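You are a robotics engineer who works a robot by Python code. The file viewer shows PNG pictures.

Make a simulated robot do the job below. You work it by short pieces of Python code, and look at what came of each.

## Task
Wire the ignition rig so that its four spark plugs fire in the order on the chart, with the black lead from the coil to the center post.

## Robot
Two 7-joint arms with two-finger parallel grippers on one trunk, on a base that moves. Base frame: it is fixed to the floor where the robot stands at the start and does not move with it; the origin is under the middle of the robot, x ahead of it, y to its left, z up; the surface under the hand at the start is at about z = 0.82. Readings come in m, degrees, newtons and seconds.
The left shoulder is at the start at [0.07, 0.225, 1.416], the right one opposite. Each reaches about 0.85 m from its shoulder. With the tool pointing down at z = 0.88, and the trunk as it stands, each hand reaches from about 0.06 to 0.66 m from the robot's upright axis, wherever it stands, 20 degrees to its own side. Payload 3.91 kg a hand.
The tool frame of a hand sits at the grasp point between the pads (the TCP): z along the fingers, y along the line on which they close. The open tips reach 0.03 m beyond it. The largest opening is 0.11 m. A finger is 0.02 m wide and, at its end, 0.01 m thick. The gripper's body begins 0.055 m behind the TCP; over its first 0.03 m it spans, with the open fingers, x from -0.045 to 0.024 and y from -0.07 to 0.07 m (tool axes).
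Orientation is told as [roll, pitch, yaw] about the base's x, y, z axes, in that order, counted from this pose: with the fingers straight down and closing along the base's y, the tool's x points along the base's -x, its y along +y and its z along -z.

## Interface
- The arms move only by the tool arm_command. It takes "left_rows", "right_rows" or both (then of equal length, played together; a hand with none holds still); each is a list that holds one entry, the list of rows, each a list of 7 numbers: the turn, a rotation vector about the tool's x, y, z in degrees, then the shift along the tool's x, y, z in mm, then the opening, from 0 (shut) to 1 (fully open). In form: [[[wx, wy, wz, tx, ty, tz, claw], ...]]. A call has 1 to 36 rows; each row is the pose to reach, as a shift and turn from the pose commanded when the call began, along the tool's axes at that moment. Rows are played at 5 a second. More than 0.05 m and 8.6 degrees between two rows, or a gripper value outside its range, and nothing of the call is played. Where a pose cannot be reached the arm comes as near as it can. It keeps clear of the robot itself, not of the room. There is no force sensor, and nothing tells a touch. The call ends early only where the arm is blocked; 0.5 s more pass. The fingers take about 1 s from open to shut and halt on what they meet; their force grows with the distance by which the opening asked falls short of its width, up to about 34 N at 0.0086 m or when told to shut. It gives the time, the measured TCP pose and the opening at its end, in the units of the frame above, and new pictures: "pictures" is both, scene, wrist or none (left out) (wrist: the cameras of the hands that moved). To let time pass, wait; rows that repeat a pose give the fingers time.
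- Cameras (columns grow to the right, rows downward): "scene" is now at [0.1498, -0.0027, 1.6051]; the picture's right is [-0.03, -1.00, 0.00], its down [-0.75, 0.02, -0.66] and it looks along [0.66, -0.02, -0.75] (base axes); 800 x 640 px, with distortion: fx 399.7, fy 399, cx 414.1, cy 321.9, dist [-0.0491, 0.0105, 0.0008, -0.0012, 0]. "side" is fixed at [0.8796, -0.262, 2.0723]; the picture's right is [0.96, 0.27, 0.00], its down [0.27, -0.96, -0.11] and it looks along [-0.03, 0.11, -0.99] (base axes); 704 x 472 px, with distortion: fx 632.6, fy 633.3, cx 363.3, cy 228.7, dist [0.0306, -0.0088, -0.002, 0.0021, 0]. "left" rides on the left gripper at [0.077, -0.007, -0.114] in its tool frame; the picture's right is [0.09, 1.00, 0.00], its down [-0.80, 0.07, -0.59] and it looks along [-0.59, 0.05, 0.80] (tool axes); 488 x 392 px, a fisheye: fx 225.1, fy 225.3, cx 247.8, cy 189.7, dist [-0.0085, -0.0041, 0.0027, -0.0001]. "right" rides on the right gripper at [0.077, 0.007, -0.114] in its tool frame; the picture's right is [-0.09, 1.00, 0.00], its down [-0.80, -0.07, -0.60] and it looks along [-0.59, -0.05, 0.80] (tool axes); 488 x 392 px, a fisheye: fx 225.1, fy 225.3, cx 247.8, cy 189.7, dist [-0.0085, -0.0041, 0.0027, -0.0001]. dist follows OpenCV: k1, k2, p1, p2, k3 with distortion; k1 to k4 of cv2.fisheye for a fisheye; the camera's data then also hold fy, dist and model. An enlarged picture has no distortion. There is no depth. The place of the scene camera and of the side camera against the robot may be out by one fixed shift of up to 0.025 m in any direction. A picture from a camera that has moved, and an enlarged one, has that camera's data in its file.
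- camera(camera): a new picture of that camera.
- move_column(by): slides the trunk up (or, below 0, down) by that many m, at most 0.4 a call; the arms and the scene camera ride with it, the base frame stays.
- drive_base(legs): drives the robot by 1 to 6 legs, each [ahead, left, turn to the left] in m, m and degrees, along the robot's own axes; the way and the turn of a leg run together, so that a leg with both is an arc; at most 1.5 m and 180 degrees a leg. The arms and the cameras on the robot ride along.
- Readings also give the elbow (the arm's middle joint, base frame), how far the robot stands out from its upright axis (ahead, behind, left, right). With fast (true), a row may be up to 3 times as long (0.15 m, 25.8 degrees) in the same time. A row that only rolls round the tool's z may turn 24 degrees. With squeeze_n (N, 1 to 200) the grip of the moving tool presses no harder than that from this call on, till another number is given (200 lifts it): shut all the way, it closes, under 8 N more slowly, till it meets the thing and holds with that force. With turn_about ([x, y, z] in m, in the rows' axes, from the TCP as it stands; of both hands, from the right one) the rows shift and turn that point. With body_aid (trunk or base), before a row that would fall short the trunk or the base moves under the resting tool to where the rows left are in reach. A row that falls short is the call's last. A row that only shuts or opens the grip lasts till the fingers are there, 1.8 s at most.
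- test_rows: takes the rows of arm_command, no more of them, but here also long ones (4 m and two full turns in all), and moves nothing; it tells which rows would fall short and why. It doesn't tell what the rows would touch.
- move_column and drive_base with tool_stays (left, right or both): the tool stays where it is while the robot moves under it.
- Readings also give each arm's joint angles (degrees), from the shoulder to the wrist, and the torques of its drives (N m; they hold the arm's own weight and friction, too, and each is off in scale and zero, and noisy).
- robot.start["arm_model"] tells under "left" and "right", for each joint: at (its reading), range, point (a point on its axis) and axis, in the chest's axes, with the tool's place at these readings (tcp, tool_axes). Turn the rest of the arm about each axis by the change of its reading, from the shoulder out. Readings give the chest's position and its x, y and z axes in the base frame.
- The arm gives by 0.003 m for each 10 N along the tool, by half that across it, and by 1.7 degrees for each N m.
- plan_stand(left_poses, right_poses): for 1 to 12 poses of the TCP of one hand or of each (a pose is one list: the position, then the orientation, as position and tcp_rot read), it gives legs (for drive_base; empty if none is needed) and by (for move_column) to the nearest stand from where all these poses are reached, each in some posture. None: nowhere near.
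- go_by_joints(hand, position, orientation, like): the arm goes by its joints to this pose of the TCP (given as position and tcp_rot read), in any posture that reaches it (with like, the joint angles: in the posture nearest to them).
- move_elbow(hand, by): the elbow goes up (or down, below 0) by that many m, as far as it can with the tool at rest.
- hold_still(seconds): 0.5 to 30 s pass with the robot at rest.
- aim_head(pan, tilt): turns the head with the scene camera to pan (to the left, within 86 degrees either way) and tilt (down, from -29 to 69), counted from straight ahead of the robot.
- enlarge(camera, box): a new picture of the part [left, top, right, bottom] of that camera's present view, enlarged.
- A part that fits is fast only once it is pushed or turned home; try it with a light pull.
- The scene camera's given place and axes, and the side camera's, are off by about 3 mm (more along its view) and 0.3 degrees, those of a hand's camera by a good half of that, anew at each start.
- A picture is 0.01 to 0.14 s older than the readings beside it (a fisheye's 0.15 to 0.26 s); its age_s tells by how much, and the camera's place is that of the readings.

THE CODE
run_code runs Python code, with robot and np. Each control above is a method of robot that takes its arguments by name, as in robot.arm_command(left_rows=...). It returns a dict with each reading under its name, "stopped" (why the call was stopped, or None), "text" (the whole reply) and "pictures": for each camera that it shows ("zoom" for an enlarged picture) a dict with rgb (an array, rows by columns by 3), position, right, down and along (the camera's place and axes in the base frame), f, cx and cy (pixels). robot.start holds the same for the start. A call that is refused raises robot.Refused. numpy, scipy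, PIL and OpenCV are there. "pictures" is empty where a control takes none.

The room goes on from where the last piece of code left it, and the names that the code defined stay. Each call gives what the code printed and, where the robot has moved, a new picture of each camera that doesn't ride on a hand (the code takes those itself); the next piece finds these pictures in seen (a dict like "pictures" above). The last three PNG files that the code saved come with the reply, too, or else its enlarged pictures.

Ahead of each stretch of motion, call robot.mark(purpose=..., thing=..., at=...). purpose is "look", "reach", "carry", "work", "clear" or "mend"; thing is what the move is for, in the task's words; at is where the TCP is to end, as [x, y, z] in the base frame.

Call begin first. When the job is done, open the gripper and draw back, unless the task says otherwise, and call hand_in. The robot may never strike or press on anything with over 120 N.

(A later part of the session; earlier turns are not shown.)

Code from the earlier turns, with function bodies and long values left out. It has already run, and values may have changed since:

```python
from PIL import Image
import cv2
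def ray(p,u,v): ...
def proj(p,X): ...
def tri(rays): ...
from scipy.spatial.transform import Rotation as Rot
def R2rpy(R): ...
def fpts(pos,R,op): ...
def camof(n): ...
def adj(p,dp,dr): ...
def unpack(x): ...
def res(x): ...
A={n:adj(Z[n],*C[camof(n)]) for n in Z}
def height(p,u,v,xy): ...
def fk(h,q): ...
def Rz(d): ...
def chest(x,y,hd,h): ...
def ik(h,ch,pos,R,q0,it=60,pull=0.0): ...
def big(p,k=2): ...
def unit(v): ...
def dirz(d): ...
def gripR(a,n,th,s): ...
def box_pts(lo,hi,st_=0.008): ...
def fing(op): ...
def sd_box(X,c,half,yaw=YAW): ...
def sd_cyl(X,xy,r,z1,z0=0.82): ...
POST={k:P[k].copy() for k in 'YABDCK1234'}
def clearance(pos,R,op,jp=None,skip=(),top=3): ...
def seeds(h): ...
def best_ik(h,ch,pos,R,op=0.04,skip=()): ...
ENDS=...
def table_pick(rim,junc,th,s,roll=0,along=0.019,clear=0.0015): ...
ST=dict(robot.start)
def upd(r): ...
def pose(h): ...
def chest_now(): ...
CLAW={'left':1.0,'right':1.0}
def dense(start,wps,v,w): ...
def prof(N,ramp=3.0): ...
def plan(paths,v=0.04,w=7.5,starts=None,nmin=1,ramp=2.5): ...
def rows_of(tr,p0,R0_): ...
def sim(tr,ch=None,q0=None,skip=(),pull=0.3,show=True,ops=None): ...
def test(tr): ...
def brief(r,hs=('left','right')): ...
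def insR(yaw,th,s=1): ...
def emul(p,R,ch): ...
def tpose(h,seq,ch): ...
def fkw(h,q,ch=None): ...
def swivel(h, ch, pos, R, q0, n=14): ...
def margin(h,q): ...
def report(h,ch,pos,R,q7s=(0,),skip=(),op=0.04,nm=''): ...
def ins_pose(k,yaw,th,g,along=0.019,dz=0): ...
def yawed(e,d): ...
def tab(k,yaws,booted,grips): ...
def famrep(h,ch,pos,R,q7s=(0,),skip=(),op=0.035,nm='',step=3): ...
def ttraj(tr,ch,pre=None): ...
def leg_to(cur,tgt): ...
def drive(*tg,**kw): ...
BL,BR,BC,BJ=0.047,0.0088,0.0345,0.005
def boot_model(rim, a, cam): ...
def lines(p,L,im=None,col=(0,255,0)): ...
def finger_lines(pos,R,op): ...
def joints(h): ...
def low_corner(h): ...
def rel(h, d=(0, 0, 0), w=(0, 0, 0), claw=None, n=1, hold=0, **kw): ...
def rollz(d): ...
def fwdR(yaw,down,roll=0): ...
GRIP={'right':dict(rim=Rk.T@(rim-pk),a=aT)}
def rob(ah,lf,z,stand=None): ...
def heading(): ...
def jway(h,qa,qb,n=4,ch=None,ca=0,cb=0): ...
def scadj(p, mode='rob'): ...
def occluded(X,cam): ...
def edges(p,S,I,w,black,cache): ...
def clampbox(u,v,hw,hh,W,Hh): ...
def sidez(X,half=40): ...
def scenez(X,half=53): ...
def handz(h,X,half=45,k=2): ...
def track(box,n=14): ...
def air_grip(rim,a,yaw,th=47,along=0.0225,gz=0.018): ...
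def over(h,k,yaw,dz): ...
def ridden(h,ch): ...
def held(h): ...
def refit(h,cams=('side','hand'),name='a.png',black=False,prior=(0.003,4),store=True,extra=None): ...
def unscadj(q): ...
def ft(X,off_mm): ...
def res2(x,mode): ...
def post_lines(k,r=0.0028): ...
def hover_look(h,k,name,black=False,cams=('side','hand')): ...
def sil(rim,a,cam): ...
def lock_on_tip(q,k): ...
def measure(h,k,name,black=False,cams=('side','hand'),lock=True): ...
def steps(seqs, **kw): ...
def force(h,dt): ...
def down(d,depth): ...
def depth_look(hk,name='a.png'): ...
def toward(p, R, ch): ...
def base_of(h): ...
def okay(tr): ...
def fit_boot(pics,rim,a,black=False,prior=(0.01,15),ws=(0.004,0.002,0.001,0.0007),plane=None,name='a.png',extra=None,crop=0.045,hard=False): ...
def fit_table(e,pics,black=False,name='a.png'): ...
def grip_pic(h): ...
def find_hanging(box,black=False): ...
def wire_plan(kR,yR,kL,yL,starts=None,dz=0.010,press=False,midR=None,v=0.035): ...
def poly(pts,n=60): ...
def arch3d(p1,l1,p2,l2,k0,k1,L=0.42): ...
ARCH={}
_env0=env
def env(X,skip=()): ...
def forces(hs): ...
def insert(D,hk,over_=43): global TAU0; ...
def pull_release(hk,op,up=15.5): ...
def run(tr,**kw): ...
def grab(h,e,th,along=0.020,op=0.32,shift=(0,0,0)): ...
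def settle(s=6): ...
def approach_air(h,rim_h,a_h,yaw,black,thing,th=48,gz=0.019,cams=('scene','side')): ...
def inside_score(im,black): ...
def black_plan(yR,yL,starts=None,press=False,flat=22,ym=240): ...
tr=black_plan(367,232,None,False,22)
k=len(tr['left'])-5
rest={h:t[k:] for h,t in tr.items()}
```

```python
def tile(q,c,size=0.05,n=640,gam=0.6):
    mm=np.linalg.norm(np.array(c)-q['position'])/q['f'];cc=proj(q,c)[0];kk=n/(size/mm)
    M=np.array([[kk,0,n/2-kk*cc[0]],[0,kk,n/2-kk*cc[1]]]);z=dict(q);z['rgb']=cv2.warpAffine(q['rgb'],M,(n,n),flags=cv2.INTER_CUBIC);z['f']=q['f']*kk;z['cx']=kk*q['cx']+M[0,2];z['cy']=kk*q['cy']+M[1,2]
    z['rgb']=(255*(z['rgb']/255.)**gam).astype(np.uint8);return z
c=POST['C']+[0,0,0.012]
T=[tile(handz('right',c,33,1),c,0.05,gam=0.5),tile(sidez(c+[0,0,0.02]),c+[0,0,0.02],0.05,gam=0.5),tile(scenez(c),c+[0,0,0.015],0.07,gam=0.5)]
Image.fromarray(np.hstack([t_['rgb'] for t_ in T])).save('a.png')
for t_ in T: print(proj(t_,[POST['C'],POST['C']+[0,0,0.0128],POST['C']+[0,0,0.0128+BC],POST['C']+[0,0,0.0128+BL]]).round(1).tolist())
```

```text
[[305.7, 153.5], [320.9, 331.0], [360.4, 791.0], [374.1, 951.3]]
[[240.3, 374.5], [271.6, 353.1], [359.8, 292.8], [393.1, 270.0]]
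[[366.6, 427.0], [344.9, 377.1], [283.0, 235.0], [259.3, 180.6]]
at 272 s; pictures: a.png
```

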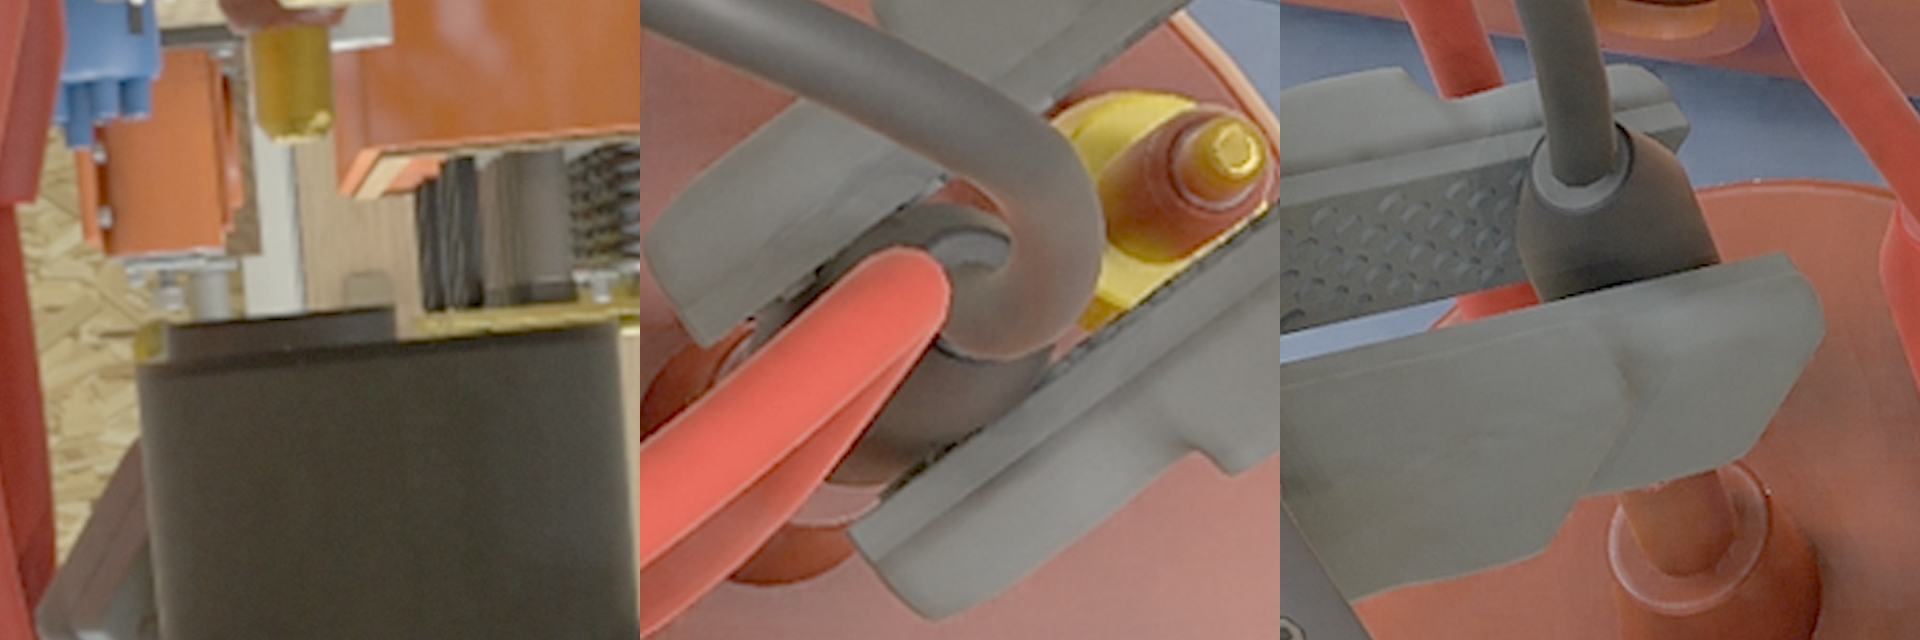

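```python
def down(d,depth):
    x,y=-d[0]*1000,-d[1]*1000;z0=d[2]*1000;zs=np.arange(4,-depth-0.1,-4.0).tolist()
    if zs[-1]>-depth: zs.append(-depth)
    return [(x*.6,y*.6,-1.5,0),(x,y,-(z0-7),0),(x,y,-(z0-3.5),0)]+[(x,y,-(z0-z),0) for z in zs[1:]]
robot.mark(purpose='work',thing='black lead boots onto the center post and the coil',at=(pose('left')[0]-[0,0,0.045]).tolist())
insert({'left':np.array([-0.0037,-0.0026,0.0128]),'right':np.array([-0.0042,0.0004,0.0127])},[('left','C'),('right','K')],over_=42)
```

```text
t 274.0 stopped None
  left moved [  3.3   1.7 -30.9] asked [  3.7   2.6 -32.8] turn [-0.2  0.   0.2] op 0.0157 tau [2.92, 3.9, 2.78, 6.51, 0.24, 0.14, 0.02] dF [0.1 1.  4. ]
  right moved [  2.6   0.3 -30.8] asked [  4.2  -0.4 -32.7] turn [ 0.1 -0.3 -0.1] op 0.0154 tau [8.57, 3.48, 5.62, 5.25, 1.05, 0.29, 0.13] dF [-4.8  2.2  5.1]
   left force since hover [0.1 1.  4. ]
   right force since hover [-4.8  2.2  5.1]
lag {'left': np.float64(1.8999999999999595), 'right': np.float64(1.9000000000000625)}
t 275.5 stopped None
  left moved [  0.    1.4 -10.7] asked [  0.   0. -22.] turn [-1.2  0.2  0.1] op 0.0158 tau [-7.38, 5.43, -0.94, -3.84, -1.01, -3.27, -0.13] dF [ 1.2 -1.  25.3]
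  right moved [ 1.   0.4 -8.9] asked [  0.   0. -22.] turn [-0.3 -1.4  0.5] op 0.0154 tau [2.56, 6.94, 0.82, -2.48, 0.0, -3.23, 0.0] dF [-1.   1.4 20.3]
   left force since hover [ 1.3 -0.  29.2]
   right force since hover [-5.7  3.6 25.4]
at 276 s; pictures: scene, side, a.png
```

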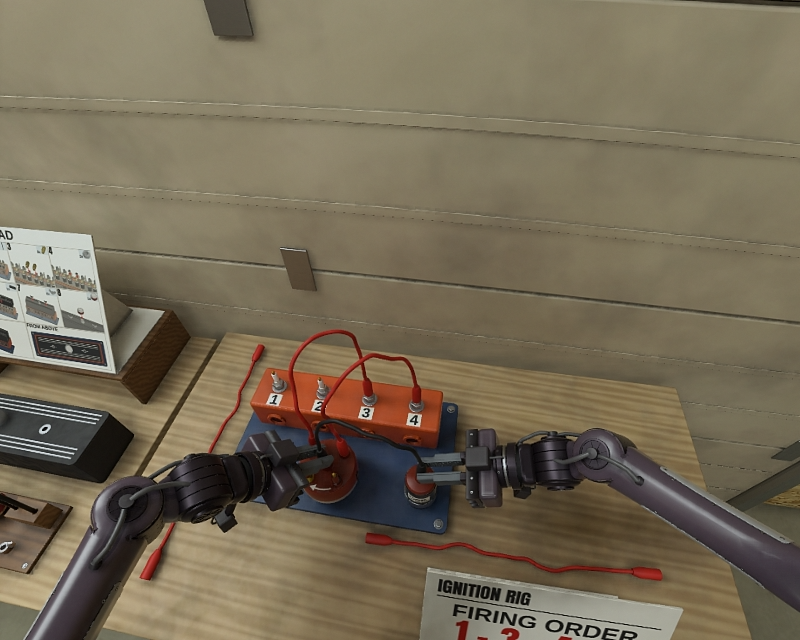

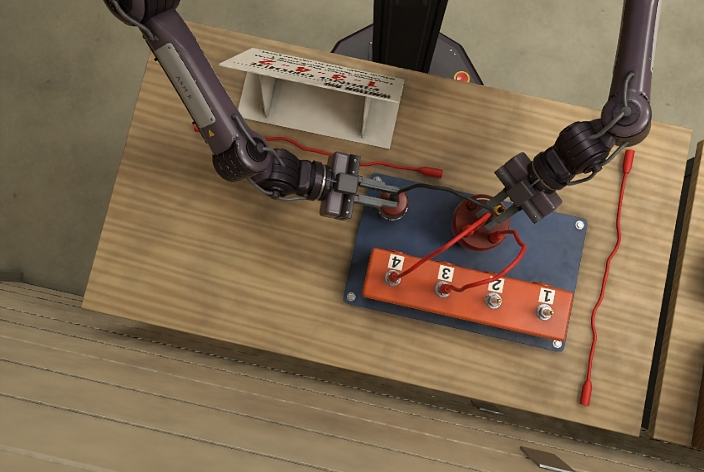

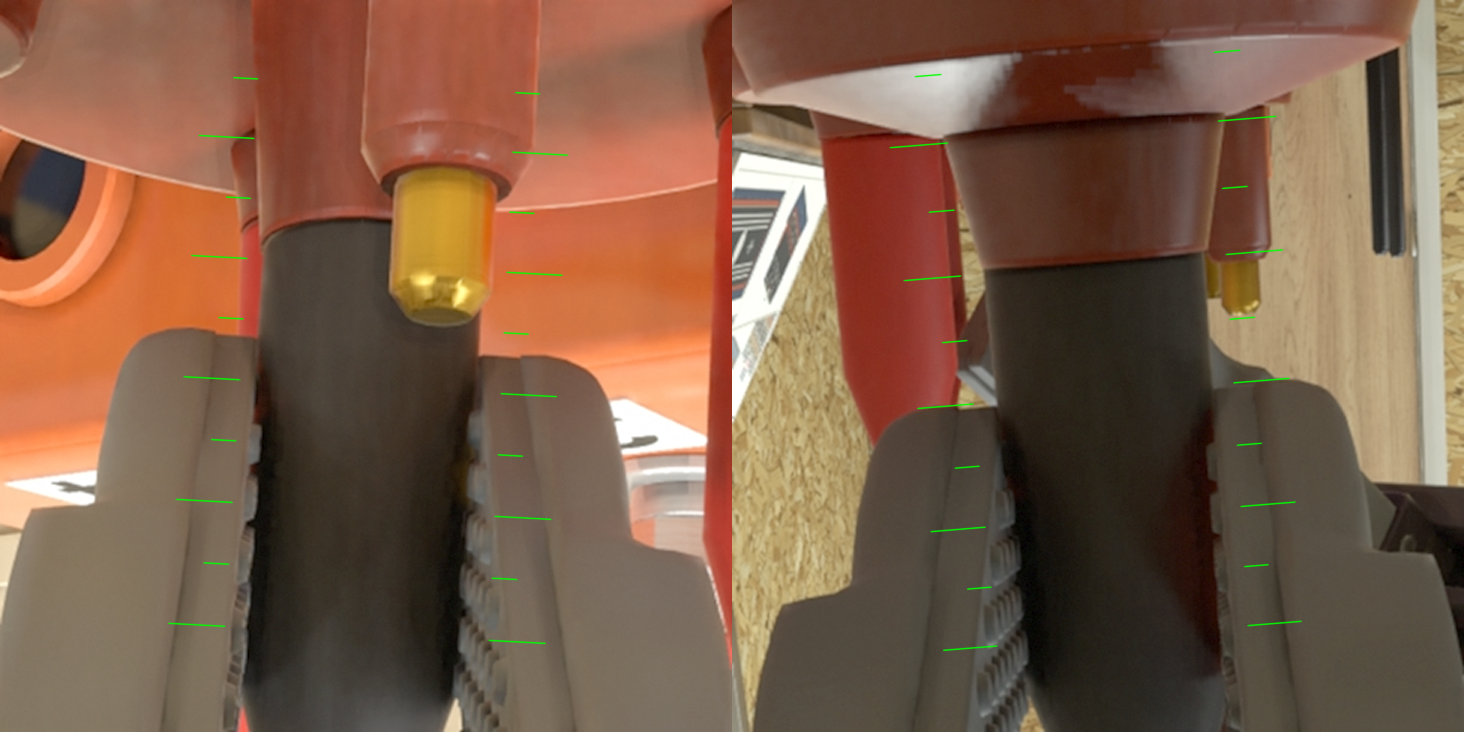

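```python
pull_release([('left','C'),('right','K')],{'left':0.225,'right':0.3},up=15.0)
sc=scadj(robot.camera(camera='scene')['pictures']['scene'])
pl,Rl=pose('left');pr,Rr=pose('right');hd=heading()
for th,yw in((20,0),(20,10),(15,5),(15,15)):
    pk,Rk,gk=table_pick(*yawed('R1n',-yw),th,1,along=0.02,clear=0);print(th,yw,np.round(pk-Rk[:,2]*0.19,3))
    Rm=(Rot.from_matrix(Rr)*Rot.from_rotvec(0.55*Rot.from_matrix(Rr.T@Rk).as_rotvec())).as_matrix();hov=pk+[0.002,-0.002,0.032]
    tr=plan({'right':[(pr-Rr[:,2]*0.035,Rr,0.3),(np.array([0.62,-0.11,0.98]),Rm,0.34),(hov+[0.015,-0.03,0.035],Rk,0.36),(hov,Rk,0.36),(pk,Rk,0.33)]});sim(tr,skip=('K',),pull=0.05)
```

```text
t 276.5 stopped None
  left moved [ 0.6 -0.1  0.3] asked [ 0.  0. 15.] turn [ 1.6 -0.3  0.1] op 0.0158 tau [3.05, 4.76, 3.64, 8.36, 0.33, 0.47, 0.02] dF [ -3.4  -4.5 -32.6]
  right moved [ 0.7 -0.8  0. ] asked [ 0.  0. 15.] turn [ 0.5  1.9 -0.2] op 0.0154 tau [10.65, 3.17, 8.53, 8.01, 1.76, 1.84, 0.19] dF [  4.3  -1.5 -29.9]
   left force since hover [-2.  -4.5 -2.9]
   right force since hover [-1.7  2.  -4.2]
rise {'left': np.float64(0.300000000000078), 'right': np.float64(0.0)}
t 277.6 stopped None
  left moved [-0.9  0.8 -2.7] asked [ 0.  0. -4.] turn [ 0.1 -0.  -0.1] op 0.0248 tau [4.25, 3.85, 2.91, 7.31, 0.54, 0.8, -0.09] dF [2.4 6.8 5.3]
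  right moved [ 1.   0.1 -1.6] asked [ 0.  0. -4.] turn [-0.4 -0.5 -0. ] op 0.0323 tau [8.22, 4.6, 6.14, 6.09, 0.76, 1.01, 0.17] dF [ 1.6 -1.9  4.9]
20 0 [ 0.54  -0.013  1.03 ]
right 19 rows err 0.0 limit margin 8 q [ 21.  67. -73.  99. -53. -46.  30.] elbow [0.35 0.09 1.29] [(('body', 'chart'), (0.0, 17)), (('fing', 'table'), (-0.0, 18)), (('wrist', 'chart'), (0.011, 18)), (('fing', 'chart'), (0.02, 17))]
20 10 [ 0.54  -0.026  1.03 ]
right 19 rows err 0.0 limit margin 5 q [ 23.  66. -74.  96. -59. -43.  42.] elbow [0.36 0.08 1.29] [(('body', 'chart'), (0.0, 18)), (('fing', 'table'), (-0.0, 18)), (('fing', 'chart'), (0.021, 18)), (('fing', 'coil'), (0.022, 0))]
15 5 [ 0.522 -0.02   1.035]
right 18 rows err 0.0 limit margin 12 q [ 16.  70. -67.  99. -51. -39.  30.] elbow [0.35 0.1  1.3 ] [(('body', 'chart'), (0.0, 17)), (('fing', 'table'), (-0.0, 17)), (('wrist', 'chart'), (0.016, 17)), (('fing', 'coil'), (0.022, 0))]
15 15 [ 0.521 -0.03   1.035]
right 19 rows err 0.0 limit margin 10 q [ 18.  68. -67.  97. -55. -37.  41.] elbow [0.35 0.09 1.3 ] [(('fing', 'table'), (-0.0, 18)), (('body', 'chart'), (0.004, 18)), (('fing', 'coil'), (0.022, 0)), (('wrist', 'chart'), (0.023, 18))]
at 278 s; pictures: scene, side, b.png
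```

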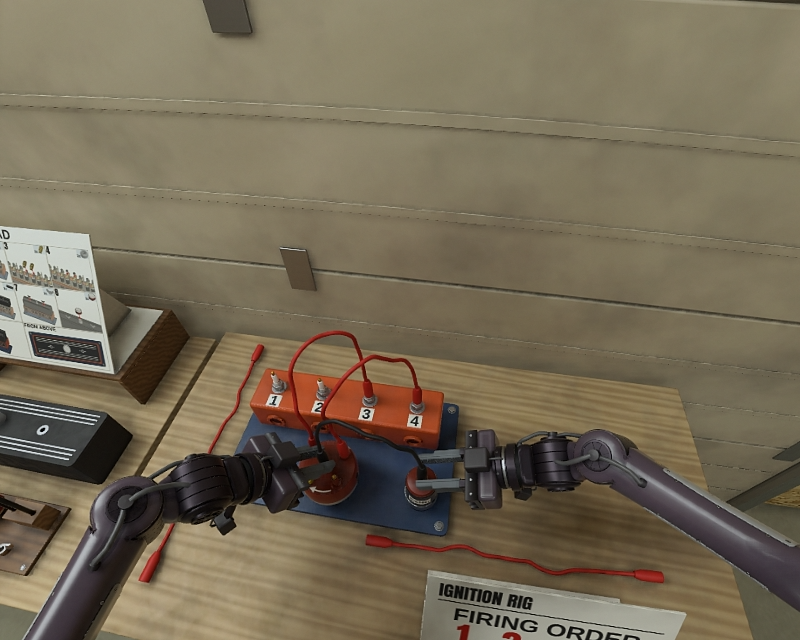

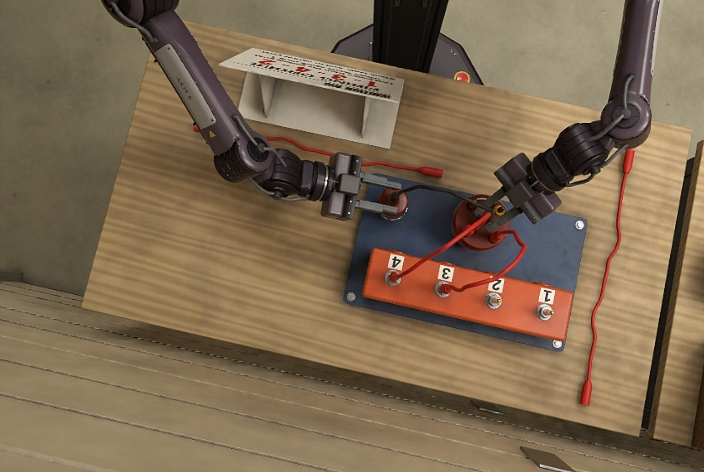

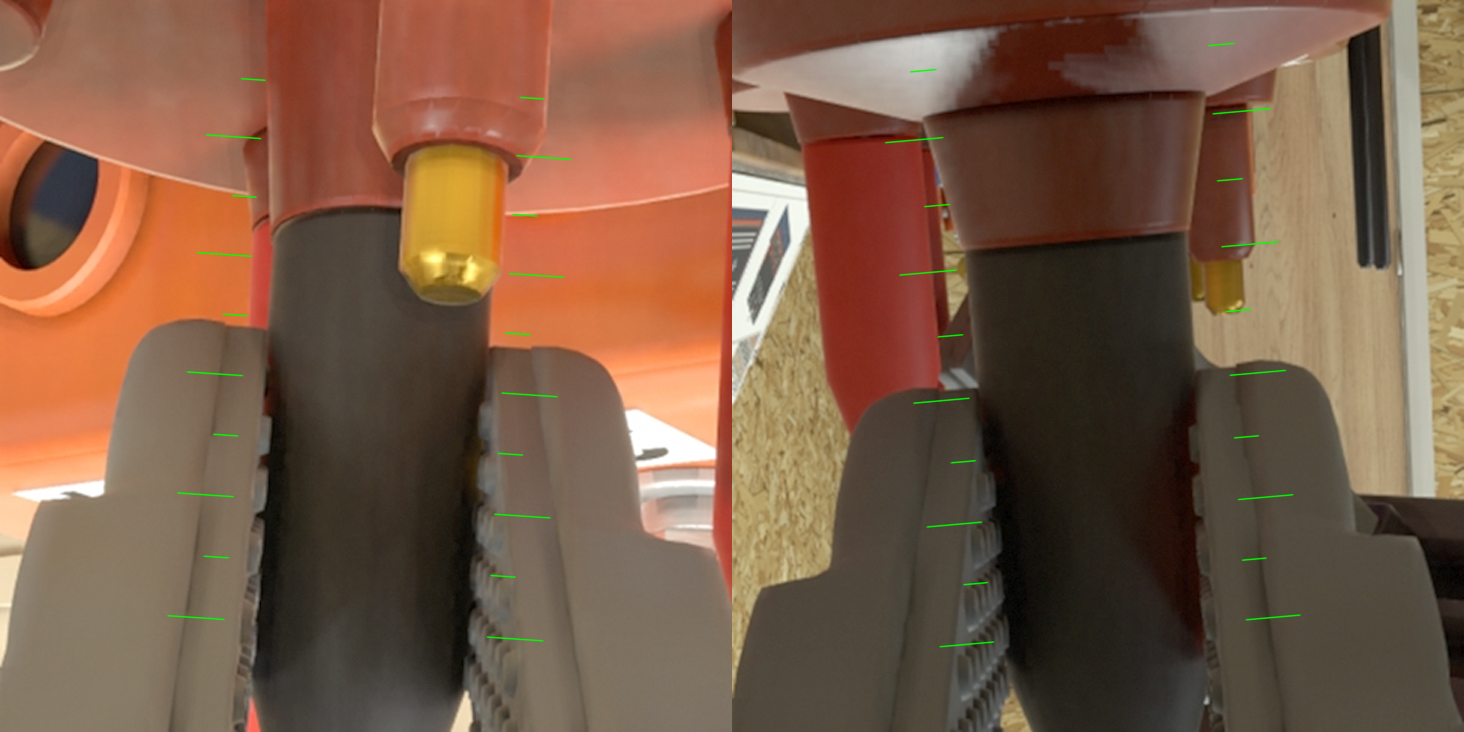

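```python
g_tip,e=tri([ray(A['chart_sc'],487,489),ray(A['chart_sd'],186,303)]);g_tip2,e2=tri([ray(A['chart_sc'],477,274),ray(A['chart_sd'],510,371)]);print(g_tip,e,g_tip2,e2)
def env(X,skip=()):
    o=_env0(X,skip);L=(X-np.array([0.6767,0.069,0.82]))@Rz(3.5)
    top=np.array([0,0.197]);bot=np.array([0.113,0.003]);d=bot-top;t=np.clip(((L[:,1:]-top)@d)/(d@d),0,1)
    dy=np.linalg.norm(L[:,1:]-(top+t[:,None]*d),axis=1);face=np.hypot(dy,np.maximum(np.abs(L[:,0])-0.161,0))-0.002
    wedge=np.maximum(np.maximum(-L[:,1]*0.984+(L[:,2]-0.197)*0.18,L[:,2]-0.198),L[:,1]*0.861+(L[:,2]-0.197)*0.508)
    rib=np.hypot(np.maximum(wedge,0),np.maximum(np.abs(np.abs(L[:,0])-0.105)-0.008,0))
    o['chart']=np.minimum(np.minimum(face,rib),sd_box(X,[0.677,0.108,0.8215],[0.161,0.076,0.0015],3.5))
    for k,c in ARCH.items():
        if k not in skip: o['arch'+k]=np.linalg.norm(X[:,None]-c[None,::2],axis=2).min(1)-0.004
    return o
ARCH['CK']=arch3d(sc,[(321,455),(316,440),(317,426),(330,421),(350,425),(375,436),(400,446),(415,457),(421,470)],A['side'],[(488,214),(490,208),(478,203),(460,195),(440,186),(420,185),(405,190),(395,198)],'C','K',L=0.32)
pk,Rk,gk=table_pick(*yawed('R1n',-8),18,1,along=0.02,clear=0);pk=pk+[0,-0.010,0]
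Rm=(Rot.from_matrix(Rr)*Rot.from_rotvec(0.55*Rot.from_matrix(Rr.T@Rk).as_rotvec())).as_matrix();hov=pk+[0.002,-0.004,0.032]
RL=insR(hd-45,38);pL=np.array([0.90,-0.14,1.25])
tr=plan({'right':[(pr-Rr[:,2]*0.035,Rr,0.3),(np.array([0.62,-0.12,0.98]),Rm,0.4),(hov+[0.015,-0.03,0.035],Rk,0.48),(hov,Rk,0.48)],
         'left':[(pl-Rl[:,2]*0.04,Rl,0.225),(np.array([1.085,-0.01,1.09]),insR(232,34),0.3),(np.array([1.03,-0.04,1.21]),insR(232,26),0.4),(pL,RL,0.45)]})
q=sim(tr,skip=('K','C','CK'),pull=0.05);sim({'right':[(pk,Rk,0.47)]},q0=q,pull=0.05);okay({'right':tr['right']+[(pk,Rk,0.47)],'left':tr['left']+[tr['left'][-1]]});
```

```text
[0.5771 0.0376 0.8253] [0.0004570486883475216, 0.00045704868834760357] [0.7774 0.0497 0.8227] [0.0004686490264477212, 0.0004686490264477175]
arch C K cost 9.5
[[ 1.042 -0.064  0.973]
 [ 1.035 -0.058  1.021]
 [ 1.027 -0.069  1.068]
 [ 0.987 -0.068  1.093]
 [ 0.941 -0.059  1.091]
 [ 0.903 -0.062  1.064]
 [ 0.885 -0.069  1.022]
 [ 0.873 -0.073  0.976]]
right 18 rows err 0.0 limit margin 7 q [ 25.  70. -71. 101. -62. -40.  41.] elbow [0.35 0.08 1.31] [(('fing', 'coil'), (0.022, 0)), (('wrist', 'chart'), (0.039, 17)), (('body', 'chart'), (0.041, 17)), (('fore', 'chart'), (0.054, 17))]
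left 18 rows err 0.0 limit margin 4 q [ 47.  30. -42. 124. -73. -41. 100.] elbow [1.23 0.14 1.25] [(('fing', 'pA'), (0.005, 0)), (('fing', 'pD'), (0.01, 0)), (('fing', 'archA3'), (0.011, 0)), (('fing', 'pY'), (0.012, 1))]
between arms 0.154 0
right 1 rows err 0.0 limit margin 28 q [ 23.  67. -72.  96. -56. -41.  37.] elbow [0.36 0.08 1.29] [(('fing', 'table'), (-0.0, 0)), (('wrist', 'chart'), (0.036, 0)), (('body', 'chart'), (0.037, 0))]
every row is in reach
at 278 s; pictures: scene, side
```

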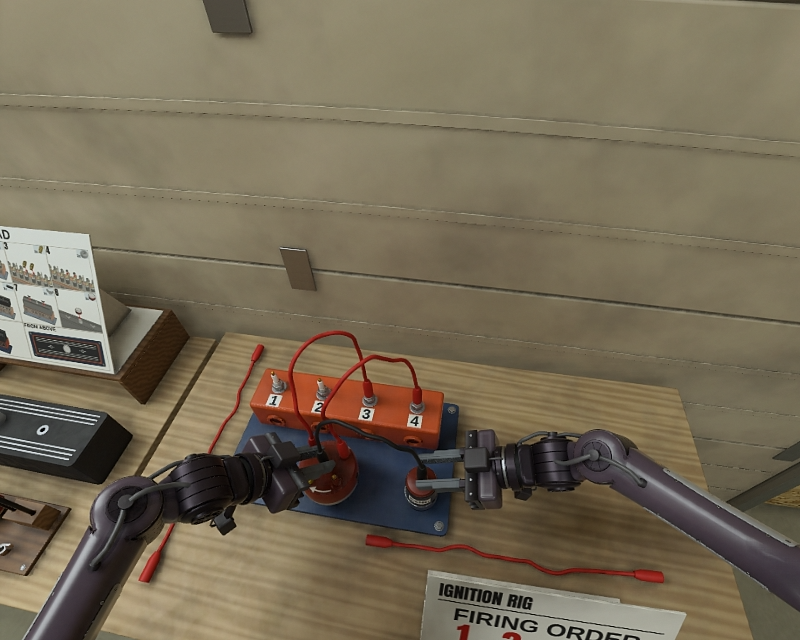

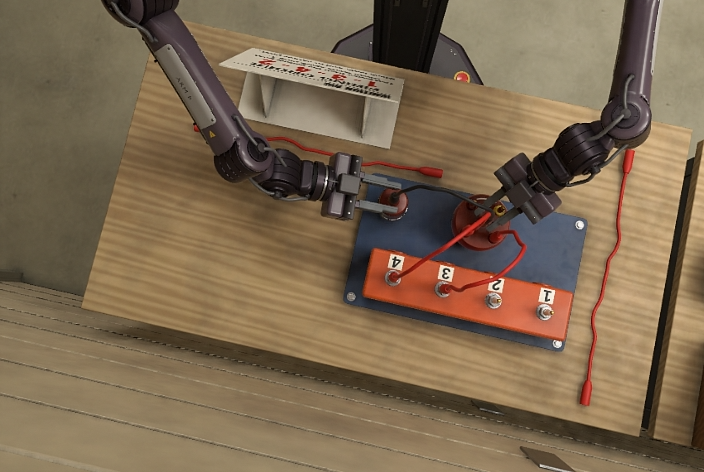

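```python
robot.mark(purpose='reach',thing='third red lead, near boot',at=pk.tolist())
k=len(tr['right'])-4;run({h:t[:k] for h,t in tr.items()})
cl=clearance(*pose('right'),0.05,joints('right'));print(cl)
rest={h:t[k:] for h,t in tr.items()};q=sim(rest,pull=0.05)
worst=clearance(*rest['right'][-1][:2],0.05,ik('right',chest_now(),*rest['right'][-1][:2],q['right'])[2])[0][0]
if worst>0.025:
    run(rest);print(clearance(*pose('right'),0.05,joints('right')))
    rim,a=fit_table('R1n',[handz('right',[0.466,-0.02,0.829],50,1)])
```

```text
t 282.4 stopped: None
  right [0.5269, -0.0941, 0.9522] [0.4, 10.6, -1.9] op 0.0492 q [27.8, 68.1, -55.9, 105.2, -78.0, -32.9, 45.3] elb [0.3573, 0.0716, 1.3067]
  left [0.9667, -0.0884, 1.2408] [0.1, -57.7, -124.3] op 0.0478 q [17.2, 36.0, -12.5, 137.4, -72.3, -32.8, 80.9] elb [1.2307, 0.2586, 1.185]
  err right [-1.8 -1.1  1.7] mm [-0.2   0.17  0.19]
  err left [ 4.2  0.9 -0.9] mm [ 0.06 -0.33  0.26]
[(0.089, 'body', 'chart'), (0.106, 'fing', 'chart'), (0.113, 'wrist', 'chart')]
right 4 rows err 0.0 limit margin 7 q [ 21.  70. -66. 102. -63. -41.  41.] elbow [0.35 0.09 1.3 ] [(('wrist', 'chart'), (0.039, 3)), (('body', 'chart'), (0.041, 3)), (('fore', 'chart'), (0.054, 3)), (('fing', 'chart'), (0.059, 2))]
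left 4 rows err 0.0 limit margin 8 q [ 47.  30. -41. 124. -75. -42. 100.] elbow [1.22 0.14 1.24] [(('fing', 'archB4'), (0.074, 0)), (('body', 'archB4'), (0.118, 2)), (('fing', 'archA3'), (0.119, 0)), (('cam', 'archB4'), (0.126, 3))]
between arms 0.312 0
t 284.3 stopped: None
  right [0.479, -0.0341, 0.8834] [0.0, 17.9, -2.9] op 0.0526 q [18.2, 69.7, -63.3, 102.3, -62.9, -42.0, 40.4] elb [0.3485, 0.0922, 1.2992]
  left [0.8962, -0.1425, 1.2495] [0.2, -52.1, -121.6] op 0.0498 q [48.7, 30.7, -43.4, 124.6, -73.3, -41.7, 101.2] elb [1.2279, 0.1354, 1.2487]
  err right [ 2.7  0.2 -0.2] mm [-0.01 -0.1   0.01]
  err left [-3.8 -2.5 -0.5] mm [-0.15 -0.05 -0.  ]
[(0.039, 'wrist', 'chart'), (0.04, 'body', 'chart'), (0.049, 'fore', 'chart')]
boot rim [ 0.4465 -0.0209  0.8287] axis [-0.9966 -0.0826  0.    ] tilt 90.0 moved [-0.5  0.7 -0.   0.  -0.4] sd [0.08 0.1  5.   7.95 0.95] n [53]
at 284 s; pictures: scene, side, a.png
```

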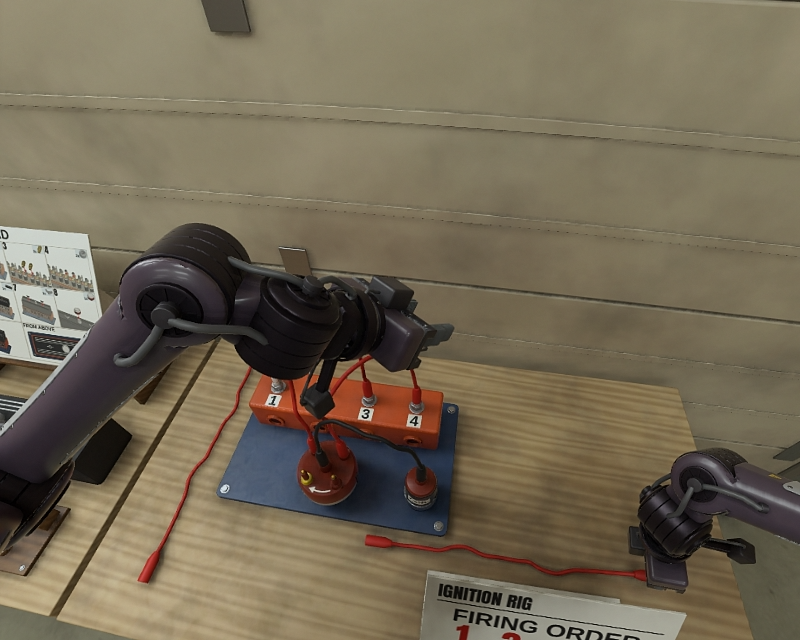

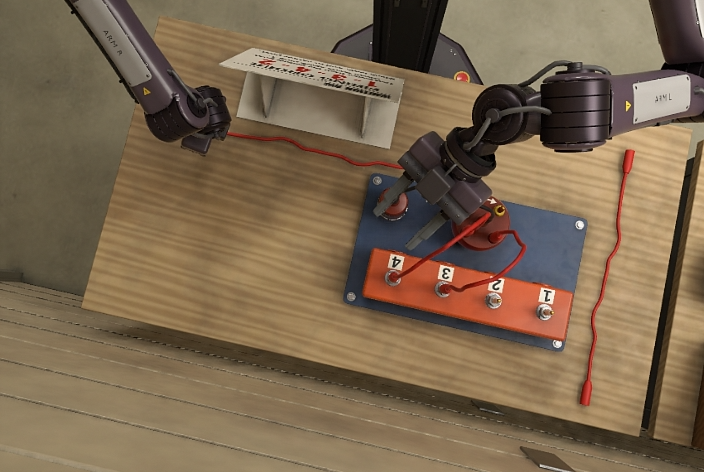

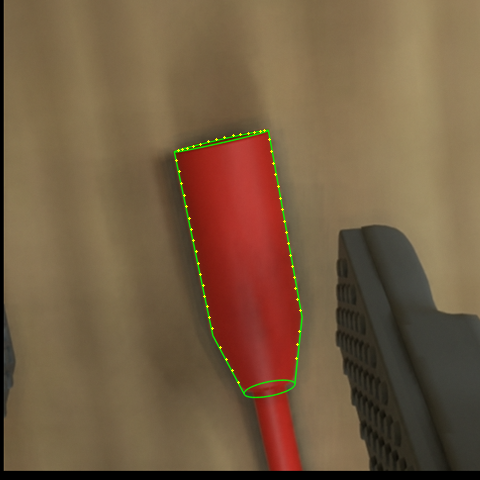

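```python
ENDS['R1g']=yawed('R1n',-5)
grab('right','R1g',18,along=0.020,op=0.42,shift=np.array([0,-0.005,0]));g0=grip_pic('right')
p,R=pose('right');aT=GRIP['right']['a']
Rup=fwdR(hd-2,8,-58);pup=rob(0.62,-0.29,1.54);print(pup,-Rup@aT)
wR=[(p+[-0.012,-0.012,0.05],R,0),(np.array([0.40,-0.125,1.04]),table_pick(*ENDS['R1g'],16,1,roll=15)[1],0),(np.array([0.49,-0.25,1.26]),fwdR(hd-12,42,-70),0),(pup,Rup,0)]
tr=plan({'right':wR},v=0.03);sim(tr,pull=0.05);okay(tr);print([round(float(a_[0][2]),2) for a_ in tr['right']])
```

```text
t 285.8 stopped: None
  right [0.4729, -0.0218, 0.8521] [0.0, 18.3, -0.7] op 0.0466 q [15.9, 67.7, -65.9, 98.3, -54.9, -43.4, 33.3] elb [0.3509, 0.0982, 1.2889]
  err right [-0.9  2.6  0.5] mm [ 0.    0.3  -0.44]
lowest fingertip 0.8204773111110688
t 287.0 stopped None
  right moved [ 2.2 -3.  -0.9] asked [ 0.   0.  -0.3] turn [-0.  -0.1  0.3] op 0.0155 tau [3.79, 9.03, 3.38, 2.56, -0.15, 0.2, 0.15] dF [ 1.6 -0.8  1.3]
lowest fingertip 0.8195774892691381
{'rim': array([0.0202, 0.    , 0.0303]), 'a': array([ 0.95  , -0.    ,  0.3123])}
[ 0.6709 -0.3493  1.54  ] [0.7413 0.3959 0.542 ]
right 31 rows err 0.0 limit margin 18 q [ 74.  57. -31. 109. -62. -45.  48.] elbow [ 0.4  -0.02  1.38] [(('wrist', 'chart'), (0.029, 0)), (('fore', 'chart'), (0.035, 0)), (('body', 'chart'), (0.036, 0)), (('fing', 'wall'), (0.078, 30))]
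every row is in reach
[0.86, 0.87, 0.9, 0.93, 0.95, 0.97, 0.99, 1.02, 1.04, 1.07, 1.09, 1.12, 1.14, 1.16, 1.19, 1.21, 1.23, 1.26, 1.28, 1.31, 1.33, 1.36, 1.38, 1.4, 1.43, 1.45, 1.48, 1.5, 1.52, 1.54, 1.54]
at 287 s; pictures: scene, side, 414_zoom.png
```

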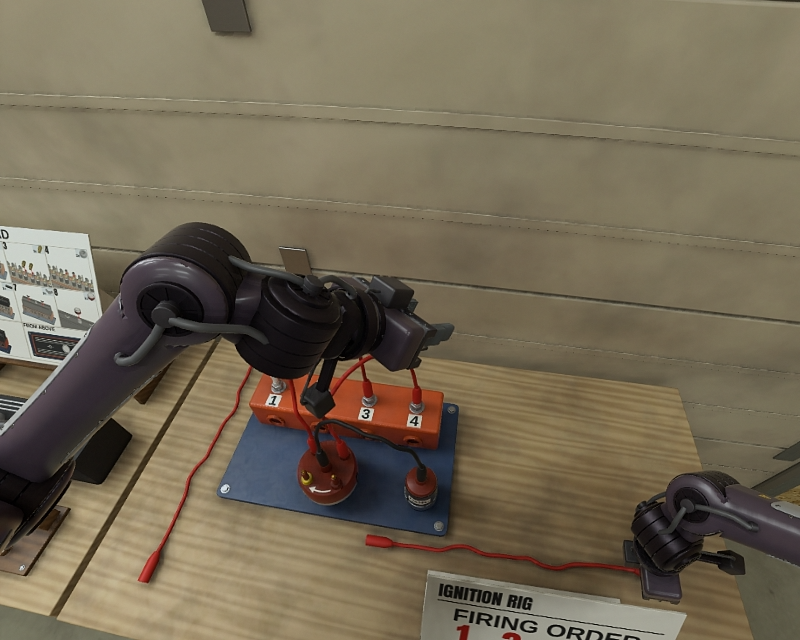

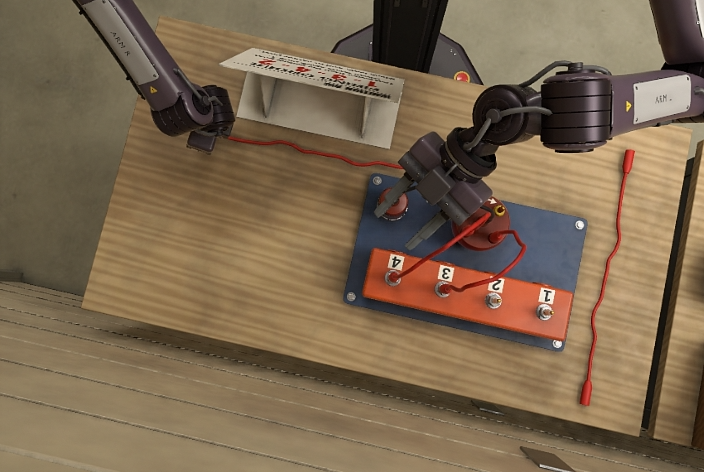

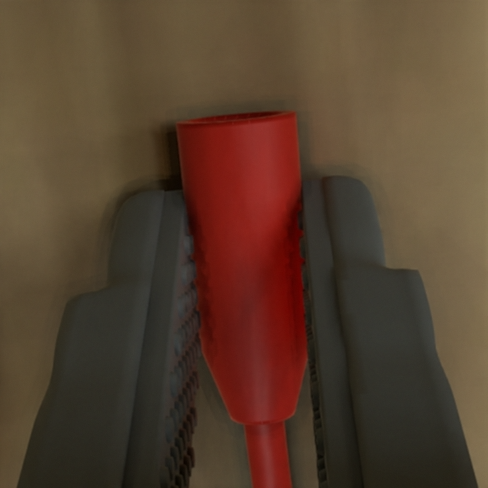

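```python
import inspect
print(len(tr['right']), list(tr.keys()))
print(pose('right'), pose('left'))
print(CLAW, hd, heading())
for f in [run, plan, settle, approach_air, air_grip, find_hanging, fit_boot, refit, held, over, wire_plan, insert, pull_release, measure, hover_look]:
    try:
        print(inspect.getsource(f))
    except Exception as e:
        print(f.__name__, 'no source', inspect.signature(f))
```

```text
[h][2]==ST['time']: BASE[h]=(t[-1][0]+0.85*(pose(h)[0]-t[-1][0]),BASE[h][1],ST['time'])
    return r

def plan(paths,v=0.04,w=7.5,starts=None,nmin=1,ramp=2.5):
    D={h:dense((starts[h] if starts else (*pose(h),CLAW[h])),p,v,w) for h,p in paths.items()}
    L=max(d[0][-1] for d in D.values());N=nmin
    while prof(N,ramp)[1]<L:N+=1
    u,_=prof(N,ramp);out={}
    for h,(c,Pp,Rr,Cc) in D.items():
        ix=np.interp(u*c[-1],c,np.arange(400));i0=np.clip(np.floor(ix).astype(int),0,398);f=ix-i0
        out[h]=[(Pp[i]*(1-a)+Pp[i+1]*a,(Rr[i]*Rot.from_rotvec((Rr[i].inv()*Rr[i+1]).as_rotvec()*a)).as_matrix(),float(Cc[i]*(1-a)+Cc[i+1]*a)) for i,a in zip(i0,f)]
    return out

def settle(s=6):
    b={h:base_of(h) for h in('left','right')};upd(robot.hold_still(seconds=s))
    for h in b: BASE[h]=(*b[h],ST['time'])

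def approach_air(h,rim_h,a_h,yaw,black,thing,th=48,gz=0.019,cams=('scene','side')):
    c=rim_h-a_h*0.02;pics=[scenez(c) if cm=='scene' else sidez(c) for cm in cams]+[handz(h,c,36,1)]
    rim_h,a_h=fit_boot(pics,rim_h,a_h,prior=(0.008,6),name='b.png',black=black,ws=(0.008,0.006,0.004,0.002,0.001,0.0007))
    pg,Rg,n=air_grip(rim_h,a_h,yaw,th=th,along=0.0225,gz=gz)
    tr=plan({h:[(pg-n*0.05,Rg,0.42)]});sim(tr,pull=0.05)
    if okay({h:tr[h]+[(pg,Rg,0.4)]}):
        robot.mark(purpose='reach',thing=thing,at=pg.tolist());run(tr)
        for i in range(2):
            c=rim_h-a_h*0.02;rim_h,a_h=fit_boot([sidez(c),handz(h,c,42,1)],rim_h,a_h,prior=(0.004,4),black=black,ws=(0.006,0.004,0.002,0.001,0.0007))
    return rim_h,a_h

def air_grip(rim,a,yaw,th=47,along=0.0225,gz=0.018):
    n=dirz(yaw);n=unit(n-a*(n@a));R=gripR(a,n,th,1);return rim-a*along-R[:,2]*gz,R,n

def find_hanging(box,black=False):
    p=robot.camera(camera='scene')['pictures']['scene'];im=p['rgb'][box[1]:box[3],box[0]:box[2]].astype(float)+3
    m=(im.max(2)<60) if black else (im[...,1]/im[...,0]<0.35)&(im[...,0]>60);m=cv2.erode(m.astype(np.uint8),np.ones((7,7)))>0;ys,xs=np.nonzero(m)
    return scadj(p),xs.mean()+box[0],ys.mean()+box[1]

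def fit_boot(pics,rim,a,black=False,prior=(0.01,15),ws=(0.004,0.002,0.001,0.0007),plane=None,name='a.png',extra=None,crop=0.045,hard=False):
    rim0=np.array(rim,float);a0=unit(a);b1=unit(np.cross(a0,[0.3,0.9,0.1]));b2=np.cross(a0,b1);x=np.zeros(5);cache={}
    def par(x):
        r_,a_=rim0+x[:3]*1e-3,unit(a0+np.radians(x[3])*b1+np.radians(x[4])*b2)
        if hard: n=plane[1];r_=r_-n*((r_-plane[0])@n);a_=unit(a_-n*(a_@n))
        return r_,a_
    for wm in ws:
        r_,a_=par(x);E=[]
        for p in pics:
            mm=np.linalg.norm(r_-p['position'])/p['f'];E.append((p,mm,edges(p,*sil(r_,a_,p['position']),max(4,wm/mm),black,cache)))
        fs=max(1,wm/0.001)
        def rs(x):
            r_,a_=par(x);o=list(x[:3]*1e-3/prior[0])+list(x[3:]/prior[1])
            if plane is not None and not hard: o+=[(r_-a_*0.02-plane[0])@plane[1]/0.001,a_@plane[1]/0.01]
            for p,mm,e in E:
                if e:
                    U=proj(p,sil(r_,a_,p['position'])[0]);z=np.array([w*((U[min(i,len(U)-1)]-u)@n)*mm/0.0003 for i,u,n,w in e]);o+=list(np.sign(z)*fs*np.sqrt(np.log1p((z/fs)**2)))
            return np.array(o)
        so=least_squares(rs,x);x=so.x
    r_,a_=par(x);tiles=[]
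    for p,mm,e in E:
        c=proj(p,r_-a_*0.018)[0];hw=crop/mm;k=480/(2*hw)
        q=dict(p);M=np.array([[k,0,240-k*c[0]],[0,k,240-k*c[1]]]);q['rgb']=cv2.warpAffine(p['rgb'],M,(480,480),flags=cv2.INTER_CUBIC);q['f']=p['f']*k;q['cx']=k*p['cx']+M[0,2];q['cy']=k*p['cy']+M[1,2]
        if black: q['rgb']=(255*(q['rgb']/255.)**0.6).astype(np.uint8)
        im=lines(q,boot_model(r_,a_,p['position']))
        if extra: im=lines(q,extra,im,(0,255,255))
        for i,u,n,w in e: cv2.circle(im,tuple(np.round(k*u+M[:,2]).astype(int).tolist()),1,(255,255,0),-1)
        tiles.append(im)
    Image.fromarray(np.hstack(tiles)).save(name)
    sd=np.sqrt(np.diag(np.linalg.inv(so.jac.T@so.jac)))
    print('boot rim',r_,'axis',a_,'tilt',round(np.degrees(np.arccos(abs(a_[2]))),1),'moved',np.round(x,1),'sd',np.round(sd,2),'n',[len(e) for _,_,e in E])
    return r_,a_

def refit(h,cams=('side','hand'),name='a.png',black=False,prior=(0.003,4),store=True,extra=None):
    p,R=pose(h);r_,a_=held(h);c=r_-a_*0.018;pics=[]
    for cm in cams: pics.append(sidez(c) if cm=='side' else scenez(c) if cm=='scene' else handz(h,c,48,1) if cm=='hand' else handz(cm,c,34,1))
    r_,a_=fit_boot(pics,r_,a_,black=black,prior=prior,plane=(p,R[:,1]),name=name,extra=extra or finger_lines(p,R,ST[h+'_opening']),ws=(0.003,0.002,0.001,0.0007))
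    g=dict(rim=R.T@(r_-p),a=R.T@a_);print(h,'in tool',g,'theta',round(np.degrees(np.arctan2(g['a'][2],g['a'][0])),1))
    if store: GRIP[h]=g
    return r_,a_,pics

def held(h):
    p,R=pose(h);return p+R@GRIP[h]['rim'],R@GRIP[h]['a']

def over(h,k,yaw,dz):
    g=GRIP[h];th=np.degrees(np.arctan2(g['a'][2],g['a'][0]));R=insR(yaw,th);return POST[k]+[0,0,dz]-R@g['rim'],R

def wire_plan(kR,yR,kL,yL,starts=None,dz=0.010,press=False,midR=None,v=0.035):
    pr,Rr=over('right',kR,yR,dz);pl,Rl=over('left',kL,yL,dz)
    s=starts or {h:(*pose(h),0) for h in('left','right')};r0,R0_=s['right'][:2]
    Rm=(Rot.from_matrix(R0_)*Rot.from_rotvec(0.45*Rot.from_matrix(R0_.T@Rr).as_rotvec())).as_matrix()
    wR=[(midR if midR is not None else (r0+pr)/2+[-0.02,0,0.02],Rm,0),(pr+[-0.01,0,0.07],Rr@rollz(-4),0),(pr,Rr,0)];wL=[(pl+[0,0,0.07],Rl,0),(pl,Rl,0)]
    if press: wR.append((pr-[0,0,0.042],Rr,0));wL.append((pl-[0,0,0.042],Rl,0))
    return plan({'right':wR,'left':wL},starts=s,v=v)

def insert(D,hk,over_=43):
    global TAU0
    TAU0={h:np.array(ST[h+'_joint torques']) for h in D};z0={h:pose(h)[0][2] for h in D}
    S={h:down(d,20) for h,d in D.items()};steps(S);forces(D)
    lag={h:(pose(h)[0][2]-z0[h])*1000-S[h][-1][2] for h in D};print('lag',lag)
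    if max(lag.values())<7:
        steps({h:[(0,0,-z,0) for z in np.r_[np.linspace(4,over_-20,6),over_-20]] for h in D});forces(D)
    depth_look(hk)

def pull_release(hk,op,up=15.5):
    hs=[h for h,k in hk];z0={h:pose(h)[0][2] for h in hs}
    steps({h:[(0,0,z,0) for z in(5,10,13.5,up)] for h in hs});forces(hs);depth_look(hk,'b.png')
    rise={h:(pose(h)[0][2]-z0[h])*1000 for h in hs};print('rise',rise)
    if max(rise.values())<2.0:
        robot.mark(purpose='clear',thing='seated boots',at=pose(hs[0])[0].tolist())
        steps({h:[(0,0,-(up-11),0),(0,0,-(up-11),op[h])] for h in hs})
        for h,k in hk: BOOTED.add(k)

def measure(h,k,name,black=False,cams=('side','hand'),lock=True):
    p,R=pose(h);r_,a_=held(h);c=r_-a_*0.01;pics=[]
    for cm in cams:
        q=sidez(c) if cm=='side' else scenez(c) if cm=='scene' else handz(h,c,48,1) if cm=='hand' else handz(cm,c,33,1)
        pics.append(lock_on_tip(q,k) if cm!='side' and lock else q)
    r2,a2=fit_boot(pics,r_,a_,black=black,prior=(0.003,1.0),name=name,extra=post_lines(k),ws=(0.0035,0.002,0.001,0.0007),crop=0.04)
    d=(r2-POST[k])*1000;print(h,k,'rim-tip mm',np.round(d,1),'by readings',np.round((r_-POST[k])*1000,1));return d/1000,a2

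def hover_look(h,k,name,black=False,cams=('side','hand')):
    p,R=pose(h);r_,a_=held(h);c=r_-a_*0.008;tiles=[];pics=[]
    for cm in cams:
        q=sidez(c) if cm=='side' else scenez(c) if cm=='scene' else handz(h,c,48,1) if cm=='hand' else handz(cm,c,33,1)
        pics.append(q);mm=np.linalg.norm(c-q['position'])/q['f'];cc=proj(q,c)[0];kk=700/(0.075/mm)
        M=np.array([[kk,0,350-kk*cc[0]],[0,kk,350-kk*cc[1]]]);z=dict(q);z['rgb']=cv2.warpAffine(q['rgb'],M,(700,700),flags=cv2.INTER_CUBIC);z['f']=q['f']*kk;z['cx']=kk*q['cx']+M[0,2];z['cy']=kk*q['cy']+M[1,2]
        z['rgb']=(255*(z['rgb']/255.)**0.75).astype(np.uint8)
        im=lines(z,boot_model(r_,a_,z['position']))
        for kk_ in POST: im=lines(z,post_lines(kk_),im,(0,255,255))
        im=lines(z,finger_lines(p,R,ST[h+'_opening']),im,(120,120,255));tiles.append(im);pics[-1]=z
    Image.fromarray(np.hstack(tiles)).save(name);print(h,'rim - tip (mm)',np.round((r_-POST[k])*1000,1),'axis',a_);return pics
at 287 s; pictures: none, as the robot has not moved
```

```python
print(len(tr['right']), list(tr.keys()))
print(pose('right')[0], pose('left')[0])
print(CLAW, hd, heading(), ST['right_opening'])
print(np.round([t[0] for t in tr['right']],3)[::3])
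```

```text
31 ['right']
[ 0.4751 -0.0248  0.8512] [ 0.8964 -0.1428  1.2497]
{'left': 0.45, 'right': 0.0} -76.43763208861753 -76.43763208861753 0.0155
[[ 0.474 -0.026  0.857]
 [ 0.453 -0.047  0.926]
 [ 0.414 -0.092  0.993]
 [ 0.402 -0.141  1.066]
 [ 0.426 -0.186  1.139]
 [ 0.463 -0.226  1.21 ]
 [ 0.502 -0.26   1.283]
 [ 0.543 -0.291  1.357]
 [ 0.589 -0.317  1.429]
 [ 0.64  -0.339  1.499]
 [ 0.671 -0.349  1.54 ]]
at 287 s; pictures: none, as the robot has not moved
```

```python
robot.mark(purpose='carry',thing='red lead (post to plug 2)',at=tr['right'][-1][0].tolist())
run({'right':tr['right'][:9]})
print(ST['right_opening'])
if ST['right_opening']>0.012:
    run({'right':tr['right'][9:]})
    settle(8)
    print(ST['right_opening'],pose('right')[0])
```

```text
t 289.8 stopped: None
  right [0.4012, -0.1249, 1.0383] [-15.2, 15.2, -4.4] op 0.0155 q [23.1, 98.1, -54.9, 116.4, -54.6, -27.8, 34.0] elb [0.316, 0.1274, 1.4447]
  err right [ 1.2  0.4 -2.1] mm [ 0.41 -0.24  0.02]
0.0155
t 294.6 stopped: None
  right [0.6682, -0.3498, 1.5405] [-80.8, -31.4, 6.6] op 0.0155 q [72.5, 56.8, -28.1, 110.2, -64.5, -45.8, 47.7] elb [0.4054, -0.0211, 1.3833]
  err right [-2.7 -0.5  0.5] mm [-0.21  0.23 -0.1 ]
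0.0155 [ 0.6679 -0.3499  1.5402]
at 303 s; pictures: scene, side
```

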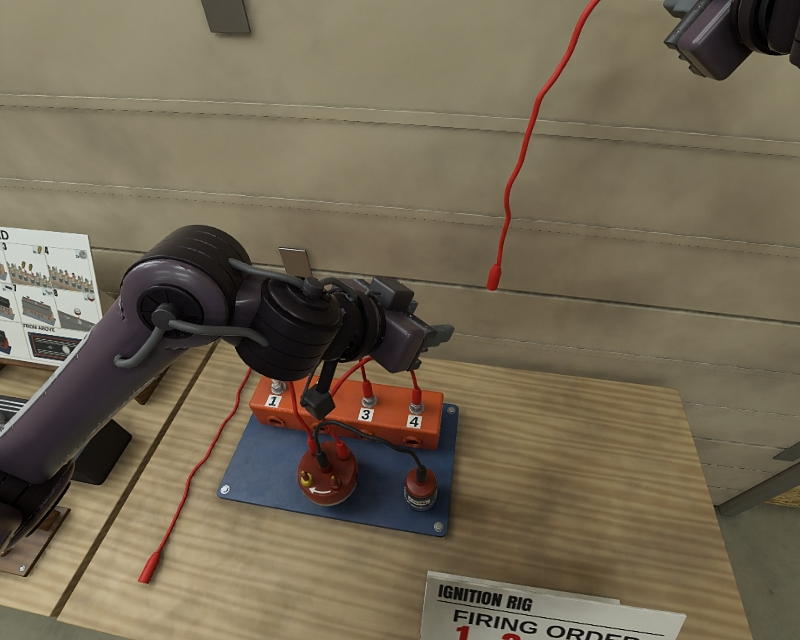

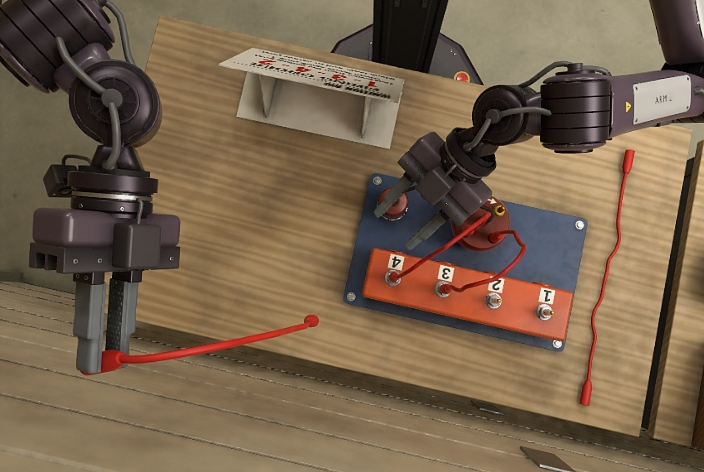

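```python
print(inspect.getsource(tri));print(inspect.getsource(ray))
ps,u,v=find_hanging([470,250,520,305]);print(u,v)
pd=robot.camera(camera='side')['pictures']['side']
print(type(A['side']),A['side'].keys() if isinstance(A['side'],dict) else A['side'])
```

```text
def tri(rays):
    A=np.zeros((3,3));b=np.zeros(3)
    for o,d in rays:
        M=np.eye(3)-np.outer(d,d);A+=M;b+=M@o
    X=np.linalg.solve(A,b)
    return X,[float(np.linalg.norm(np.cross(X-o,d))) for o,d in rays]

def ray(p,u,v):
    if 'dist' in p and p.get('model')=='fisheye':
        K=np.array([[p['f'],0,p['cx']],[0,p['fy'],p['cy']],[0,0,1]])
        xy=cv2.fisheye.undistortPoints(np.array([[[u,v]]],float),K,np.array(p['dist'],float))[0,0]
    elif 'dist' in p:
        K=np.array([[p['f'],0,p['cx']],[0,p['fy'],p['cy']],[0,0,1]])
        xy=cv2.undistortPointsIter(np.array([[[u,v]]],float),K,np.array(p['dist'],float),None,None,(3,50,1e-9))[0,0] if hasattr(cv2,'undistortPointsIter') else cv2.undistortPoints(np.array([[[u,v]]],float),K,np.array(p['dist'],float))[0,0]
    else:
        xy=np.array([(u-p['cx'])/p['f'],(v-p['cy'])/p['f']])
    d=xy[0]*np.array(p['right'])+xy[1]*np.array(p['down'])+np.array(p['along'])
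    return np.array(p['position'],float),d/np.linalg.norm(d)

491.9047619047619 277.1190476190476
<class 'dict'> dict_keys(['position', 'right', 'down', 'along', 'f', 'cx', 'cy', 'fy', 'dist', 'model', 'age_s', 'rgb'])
at 307 s; pictures: none, as the robot has not moved
```

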